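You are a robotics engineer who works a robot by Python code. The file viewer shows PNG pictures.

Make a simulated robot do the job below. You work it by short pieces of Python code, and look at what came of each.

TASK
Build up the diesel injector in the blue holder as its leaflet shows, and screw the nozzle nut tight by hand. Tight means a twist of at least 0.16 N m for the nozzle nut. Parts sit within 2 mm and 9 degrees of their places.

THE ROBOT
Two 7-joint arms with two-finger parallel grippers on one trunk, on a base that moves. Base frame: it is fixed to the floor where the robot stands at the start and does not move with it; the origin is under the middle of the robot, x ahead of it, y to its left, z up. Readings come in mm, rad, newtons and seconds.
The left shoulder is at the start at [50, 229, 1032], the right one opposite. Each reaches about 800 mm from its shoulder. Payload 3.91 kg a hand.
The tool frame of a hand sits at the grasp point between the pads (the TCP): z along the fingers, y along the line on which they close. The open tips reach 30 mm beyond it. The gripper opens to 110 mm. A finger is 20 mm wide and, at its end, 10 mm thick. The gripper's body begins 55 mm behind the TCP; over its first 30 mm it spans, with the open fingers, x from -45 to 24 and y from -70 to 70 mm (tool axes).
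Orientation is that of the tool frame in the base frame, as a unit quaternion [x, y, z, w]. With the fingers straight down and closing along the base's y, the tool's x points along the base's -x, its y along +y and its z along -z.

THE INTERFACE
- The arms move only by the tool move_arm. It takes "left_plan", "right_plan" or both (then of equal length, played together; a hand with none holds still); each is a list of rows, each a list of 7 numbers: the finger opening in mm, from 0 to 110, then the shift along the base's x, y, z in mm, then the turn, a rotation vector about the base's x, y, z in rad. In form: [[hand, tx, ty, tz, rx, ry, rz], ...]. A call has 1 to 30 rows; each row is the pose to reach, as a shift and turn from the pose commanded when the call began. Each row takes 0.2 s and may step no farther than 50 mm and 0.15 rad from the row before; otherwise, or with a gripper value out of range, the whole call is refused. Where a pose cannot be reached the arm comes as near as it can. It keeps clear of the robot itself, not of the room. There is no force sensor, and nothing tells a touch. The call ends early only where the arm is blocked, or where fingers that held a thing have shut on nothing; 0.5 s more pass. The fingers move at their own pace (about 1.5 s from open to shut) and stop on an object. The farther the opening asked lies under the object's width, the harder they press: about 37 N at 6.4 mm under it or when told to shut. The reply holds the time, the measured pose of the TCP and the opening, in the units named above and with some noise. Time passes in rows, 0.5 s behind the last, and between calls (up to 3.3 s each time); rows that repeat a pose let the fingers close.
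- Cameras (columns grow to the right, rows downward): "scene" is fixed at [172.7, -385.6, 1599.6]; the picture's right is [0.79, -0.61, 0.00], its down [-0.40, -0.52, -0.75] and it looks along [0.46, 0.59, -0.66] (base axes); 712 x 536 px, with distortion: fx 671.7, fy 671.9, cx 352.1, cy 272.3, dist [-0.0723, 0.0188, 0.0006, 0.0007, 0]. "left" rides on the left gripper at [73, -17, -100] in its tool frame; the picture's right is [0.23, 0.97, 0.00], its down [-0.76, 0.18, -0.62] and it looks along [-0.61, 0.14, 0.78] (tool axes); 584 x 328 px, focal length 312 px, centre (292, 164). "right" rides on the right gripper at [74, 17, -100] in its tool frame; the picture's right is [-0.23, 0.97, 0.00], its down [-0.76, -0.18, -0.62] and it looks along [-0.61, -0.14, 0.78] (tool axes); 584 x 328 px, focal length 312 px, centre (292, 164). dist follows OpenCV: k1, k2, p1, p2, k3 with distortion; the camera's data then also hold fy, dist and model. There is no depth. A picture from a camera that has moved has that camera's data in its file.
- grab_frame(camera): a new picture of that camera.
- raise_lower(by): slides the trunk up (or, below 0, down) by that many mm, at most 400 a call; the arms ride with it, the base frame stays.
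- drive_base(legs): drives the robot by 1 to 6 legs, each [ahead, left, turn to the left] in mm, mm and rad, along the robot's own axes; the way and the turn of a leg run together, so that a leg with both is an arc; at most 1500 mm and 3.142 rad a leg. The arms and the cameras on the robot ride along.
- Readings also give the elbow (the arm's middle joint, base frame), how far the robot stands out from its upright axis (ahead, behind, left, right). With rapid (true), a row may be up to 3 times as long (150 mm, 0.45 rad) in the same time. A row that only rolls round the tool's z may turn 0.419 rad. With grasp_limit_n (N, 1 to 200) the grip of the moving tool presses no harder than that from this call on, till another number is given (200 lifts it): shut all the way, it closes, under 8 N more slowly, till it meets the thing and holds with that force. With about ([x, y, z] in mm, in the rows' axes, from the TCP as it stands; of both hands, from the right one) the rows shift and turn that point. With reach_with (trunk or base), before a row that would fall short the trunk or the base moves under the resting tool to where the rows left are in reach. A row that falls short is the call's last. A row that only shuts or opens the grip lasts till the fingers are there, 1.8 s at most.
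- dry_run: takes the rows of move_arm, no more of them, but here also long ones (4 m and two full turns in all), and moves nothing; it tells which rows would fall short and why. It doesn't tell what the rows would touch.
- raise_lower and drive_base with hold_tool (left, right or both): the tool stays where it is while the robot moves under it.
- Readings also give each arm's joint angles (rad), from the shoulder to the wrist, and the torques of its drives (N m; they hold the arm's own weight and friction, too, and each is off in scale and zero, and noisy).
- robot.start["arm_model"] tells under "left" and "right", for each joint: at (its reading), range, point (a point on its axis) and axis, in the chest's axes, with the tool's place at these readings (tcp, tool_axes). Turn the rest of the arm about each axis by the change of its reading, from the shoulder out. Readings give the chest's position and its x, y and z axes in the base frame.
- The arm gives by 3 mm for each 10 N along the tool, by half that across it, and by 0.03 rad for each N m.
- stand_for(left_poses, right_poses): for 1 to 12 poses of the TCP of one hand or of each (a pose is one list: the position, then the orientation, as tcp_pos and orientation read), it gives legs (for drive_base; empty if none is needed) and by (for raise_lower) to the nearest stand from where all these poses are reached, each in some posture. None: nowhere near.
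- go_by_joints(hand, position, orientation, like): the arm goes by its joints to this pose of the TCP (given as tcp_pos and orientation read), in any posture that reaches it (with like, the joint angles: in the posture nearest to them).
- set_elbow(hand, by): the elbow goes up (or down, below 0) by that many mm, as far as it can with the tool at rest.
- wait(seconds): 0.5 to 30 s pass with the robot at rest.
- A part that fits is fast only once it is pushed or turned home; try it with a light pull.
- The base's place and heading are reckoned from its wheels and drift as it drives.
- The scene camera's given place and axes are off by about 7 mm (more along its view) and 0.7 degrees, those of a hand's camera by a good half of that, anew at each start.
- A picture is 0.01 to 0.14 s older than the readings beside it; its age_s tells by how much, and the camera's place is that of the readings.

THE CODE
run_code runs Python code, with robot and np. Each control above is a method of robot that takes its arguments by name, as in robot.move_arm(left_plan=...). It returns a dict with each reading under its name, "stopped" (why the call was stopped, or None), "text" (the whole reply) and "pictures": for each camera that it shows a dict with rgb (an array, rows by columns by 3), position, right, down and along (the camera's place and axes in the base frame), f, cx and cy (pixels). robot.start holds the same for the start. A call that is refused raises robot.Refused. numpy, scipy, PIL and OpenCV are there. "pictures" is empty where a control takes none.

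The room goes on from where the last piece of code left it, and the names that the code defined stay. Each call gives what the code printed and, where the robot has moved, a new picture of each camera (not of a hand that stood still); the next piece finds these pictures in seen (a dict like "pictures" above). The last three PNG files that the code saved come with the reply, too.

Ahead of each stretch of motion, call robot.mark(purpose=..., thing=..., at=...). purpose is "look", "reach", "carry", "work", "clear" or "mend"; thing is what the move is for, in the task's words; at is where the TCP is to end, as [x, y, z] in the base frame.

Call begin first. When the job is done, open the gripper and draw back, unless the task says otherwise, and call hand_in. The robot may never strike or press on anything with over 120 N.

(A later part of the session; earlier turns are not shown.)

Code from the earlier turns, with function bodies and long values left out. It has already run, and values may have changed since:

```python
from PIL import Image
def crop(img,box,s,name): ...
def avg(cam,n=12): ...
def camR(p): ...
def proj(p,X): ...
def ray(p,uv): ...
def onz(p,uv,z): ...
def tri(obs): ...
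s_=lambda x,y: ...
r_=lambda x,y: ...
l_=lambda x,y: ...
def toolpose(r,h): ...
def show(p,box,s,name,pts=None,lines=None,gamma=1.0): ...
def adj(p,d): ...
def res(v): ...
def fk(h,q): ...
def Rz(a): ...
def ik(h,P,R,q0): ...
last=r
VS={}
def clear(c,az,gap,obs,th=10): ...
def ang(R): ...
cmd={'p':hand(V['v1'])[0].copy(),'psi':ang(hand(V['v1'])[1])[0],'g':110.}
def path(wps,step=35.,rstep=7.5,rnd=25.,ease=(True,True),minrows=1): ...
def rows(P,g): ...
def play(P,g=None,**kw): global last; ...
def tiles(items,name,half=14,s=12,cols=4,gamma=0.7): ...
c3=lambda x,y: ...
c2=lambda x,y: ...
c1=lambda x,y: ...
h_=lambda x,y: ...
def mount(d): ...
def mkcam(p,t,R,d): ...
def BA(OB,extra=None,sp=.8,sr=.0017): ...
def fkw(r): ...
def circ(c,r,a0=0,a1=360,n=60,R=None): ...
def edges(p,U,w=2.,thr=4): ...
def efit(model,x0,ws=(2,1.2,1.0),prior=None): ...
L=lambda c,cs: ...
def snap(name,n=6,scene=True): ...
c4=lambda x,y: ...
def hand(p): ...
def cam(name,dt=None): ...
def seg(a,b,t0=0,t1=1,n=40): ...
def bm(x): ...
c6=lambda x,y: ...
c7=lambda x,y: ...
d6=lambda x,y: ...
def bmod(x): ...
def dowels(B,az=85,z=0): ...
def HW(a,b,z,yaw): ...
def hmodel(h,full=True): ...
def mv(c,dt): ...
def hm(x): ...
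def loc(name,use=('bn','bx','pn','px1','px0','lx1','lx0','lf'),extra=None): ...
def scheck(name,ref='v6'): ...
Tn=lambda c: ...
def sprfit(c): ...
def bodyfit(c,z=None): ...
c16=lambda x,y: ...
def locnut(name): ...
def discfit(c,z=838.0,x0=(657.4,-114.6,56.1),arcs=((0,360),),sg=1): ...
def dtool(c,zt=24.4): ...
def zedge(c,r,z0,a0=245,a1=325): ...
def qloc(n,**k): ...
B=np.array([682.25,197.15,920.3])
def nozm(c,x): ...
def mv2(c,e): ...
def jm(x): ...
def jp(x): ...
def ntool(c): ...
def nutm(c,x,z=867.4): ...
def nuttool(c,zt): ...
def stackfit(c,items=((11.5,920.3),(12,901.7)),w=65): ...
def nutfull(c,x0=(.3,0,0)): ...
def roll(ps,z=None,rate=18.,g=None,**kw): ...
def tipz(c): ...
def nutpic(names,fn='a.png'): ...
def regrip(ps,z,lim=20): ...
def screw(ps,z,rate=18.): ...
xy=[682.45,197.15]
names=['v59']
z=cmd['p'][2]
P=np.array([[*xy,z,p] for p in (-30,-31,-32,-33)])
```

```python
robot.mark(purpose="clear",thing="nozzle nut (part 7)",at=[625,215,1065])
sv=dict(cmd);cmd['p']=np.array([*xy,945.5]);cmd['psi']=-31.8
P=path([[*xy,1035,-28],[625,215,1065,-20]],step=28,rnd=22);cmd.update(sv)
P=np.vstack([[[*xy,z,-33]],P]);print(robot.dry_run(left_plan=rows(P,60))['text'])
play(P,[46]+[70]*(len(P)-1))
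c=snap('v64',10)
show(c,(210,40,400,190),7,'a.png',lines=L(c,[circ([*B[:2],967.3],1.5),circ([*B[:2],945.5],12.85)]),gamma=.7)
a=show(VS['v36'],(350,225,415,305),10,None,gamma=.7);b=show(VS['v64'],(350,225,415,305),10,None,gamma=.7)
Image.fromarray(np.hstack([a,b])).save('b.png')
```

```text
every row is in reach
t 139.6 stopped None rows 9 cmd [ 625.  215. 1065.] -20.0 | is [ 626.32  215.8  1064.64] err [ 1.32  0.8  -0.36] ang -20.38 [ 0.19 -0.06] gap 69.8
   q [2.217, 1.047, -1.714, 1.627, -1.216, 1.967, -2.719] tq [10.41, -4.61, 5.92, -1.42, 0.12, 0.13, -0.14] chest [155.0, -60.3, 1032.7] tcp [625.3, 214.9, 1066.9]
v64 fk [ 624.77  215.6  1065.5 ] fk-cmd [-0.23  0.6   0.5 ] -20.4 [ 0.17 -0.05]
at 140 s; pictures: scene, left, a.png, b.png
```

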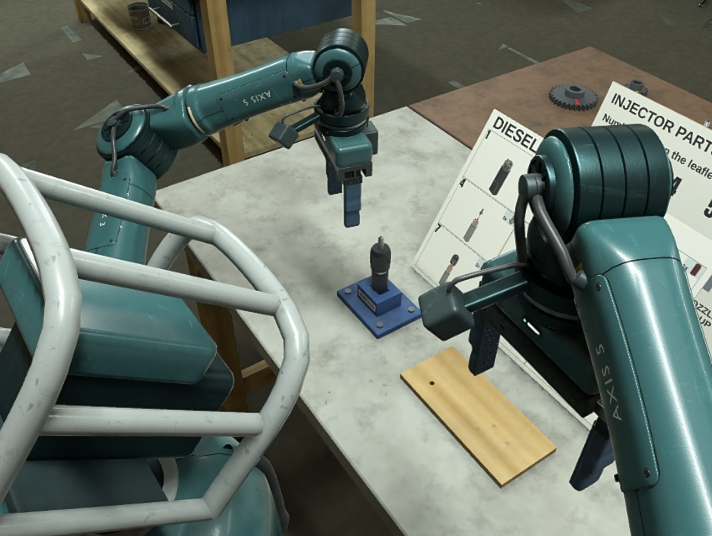

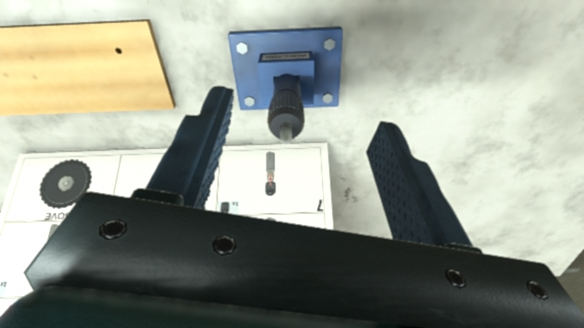

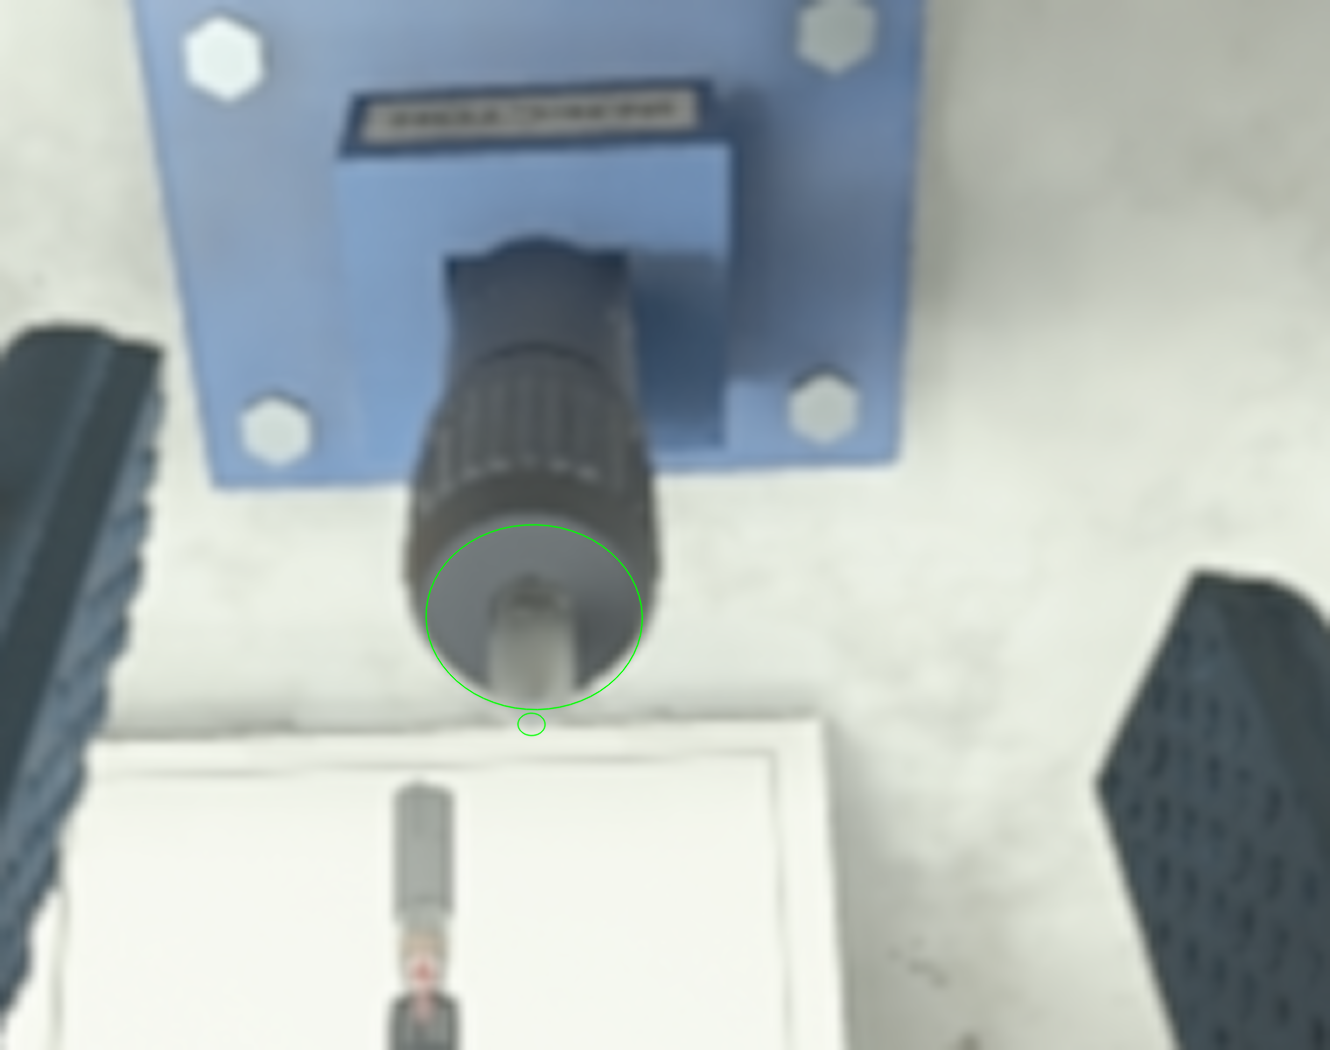

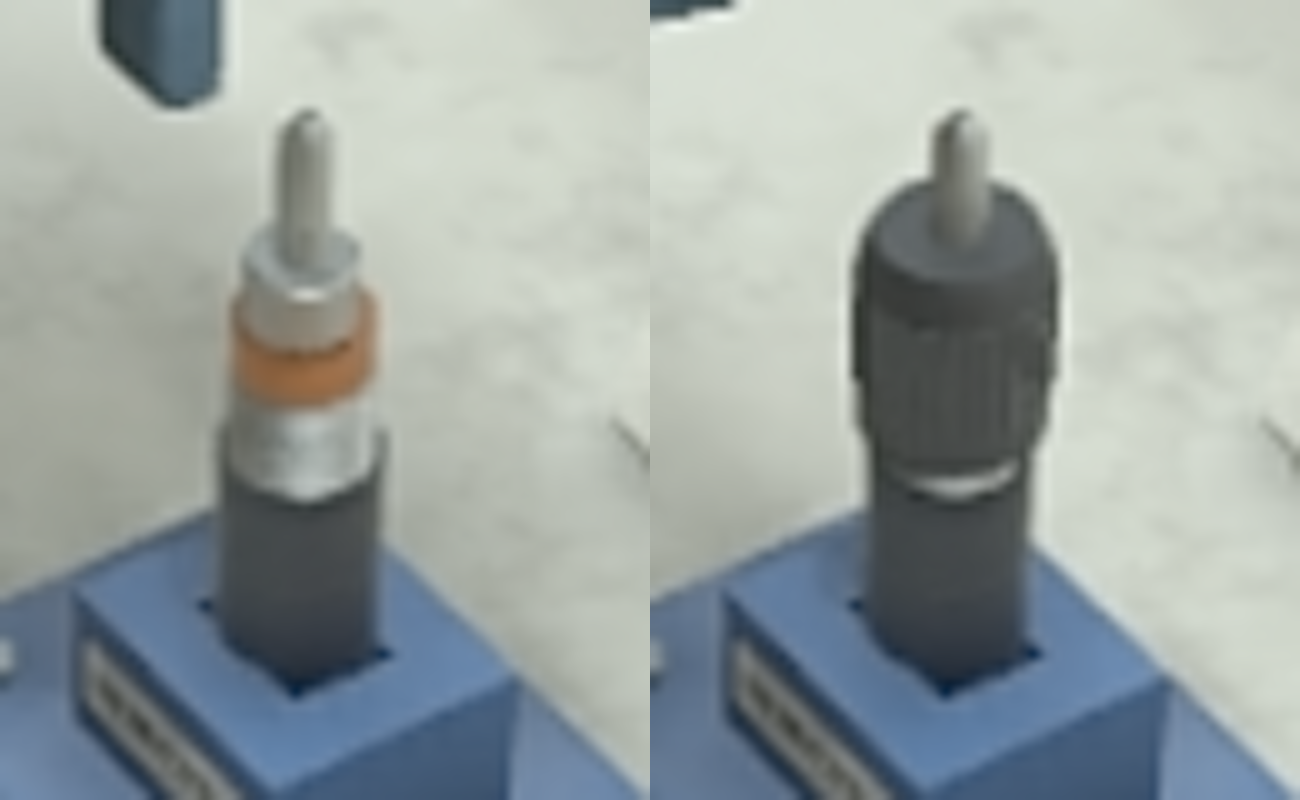

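Request:
hand_in()

```text
Handed in.
```

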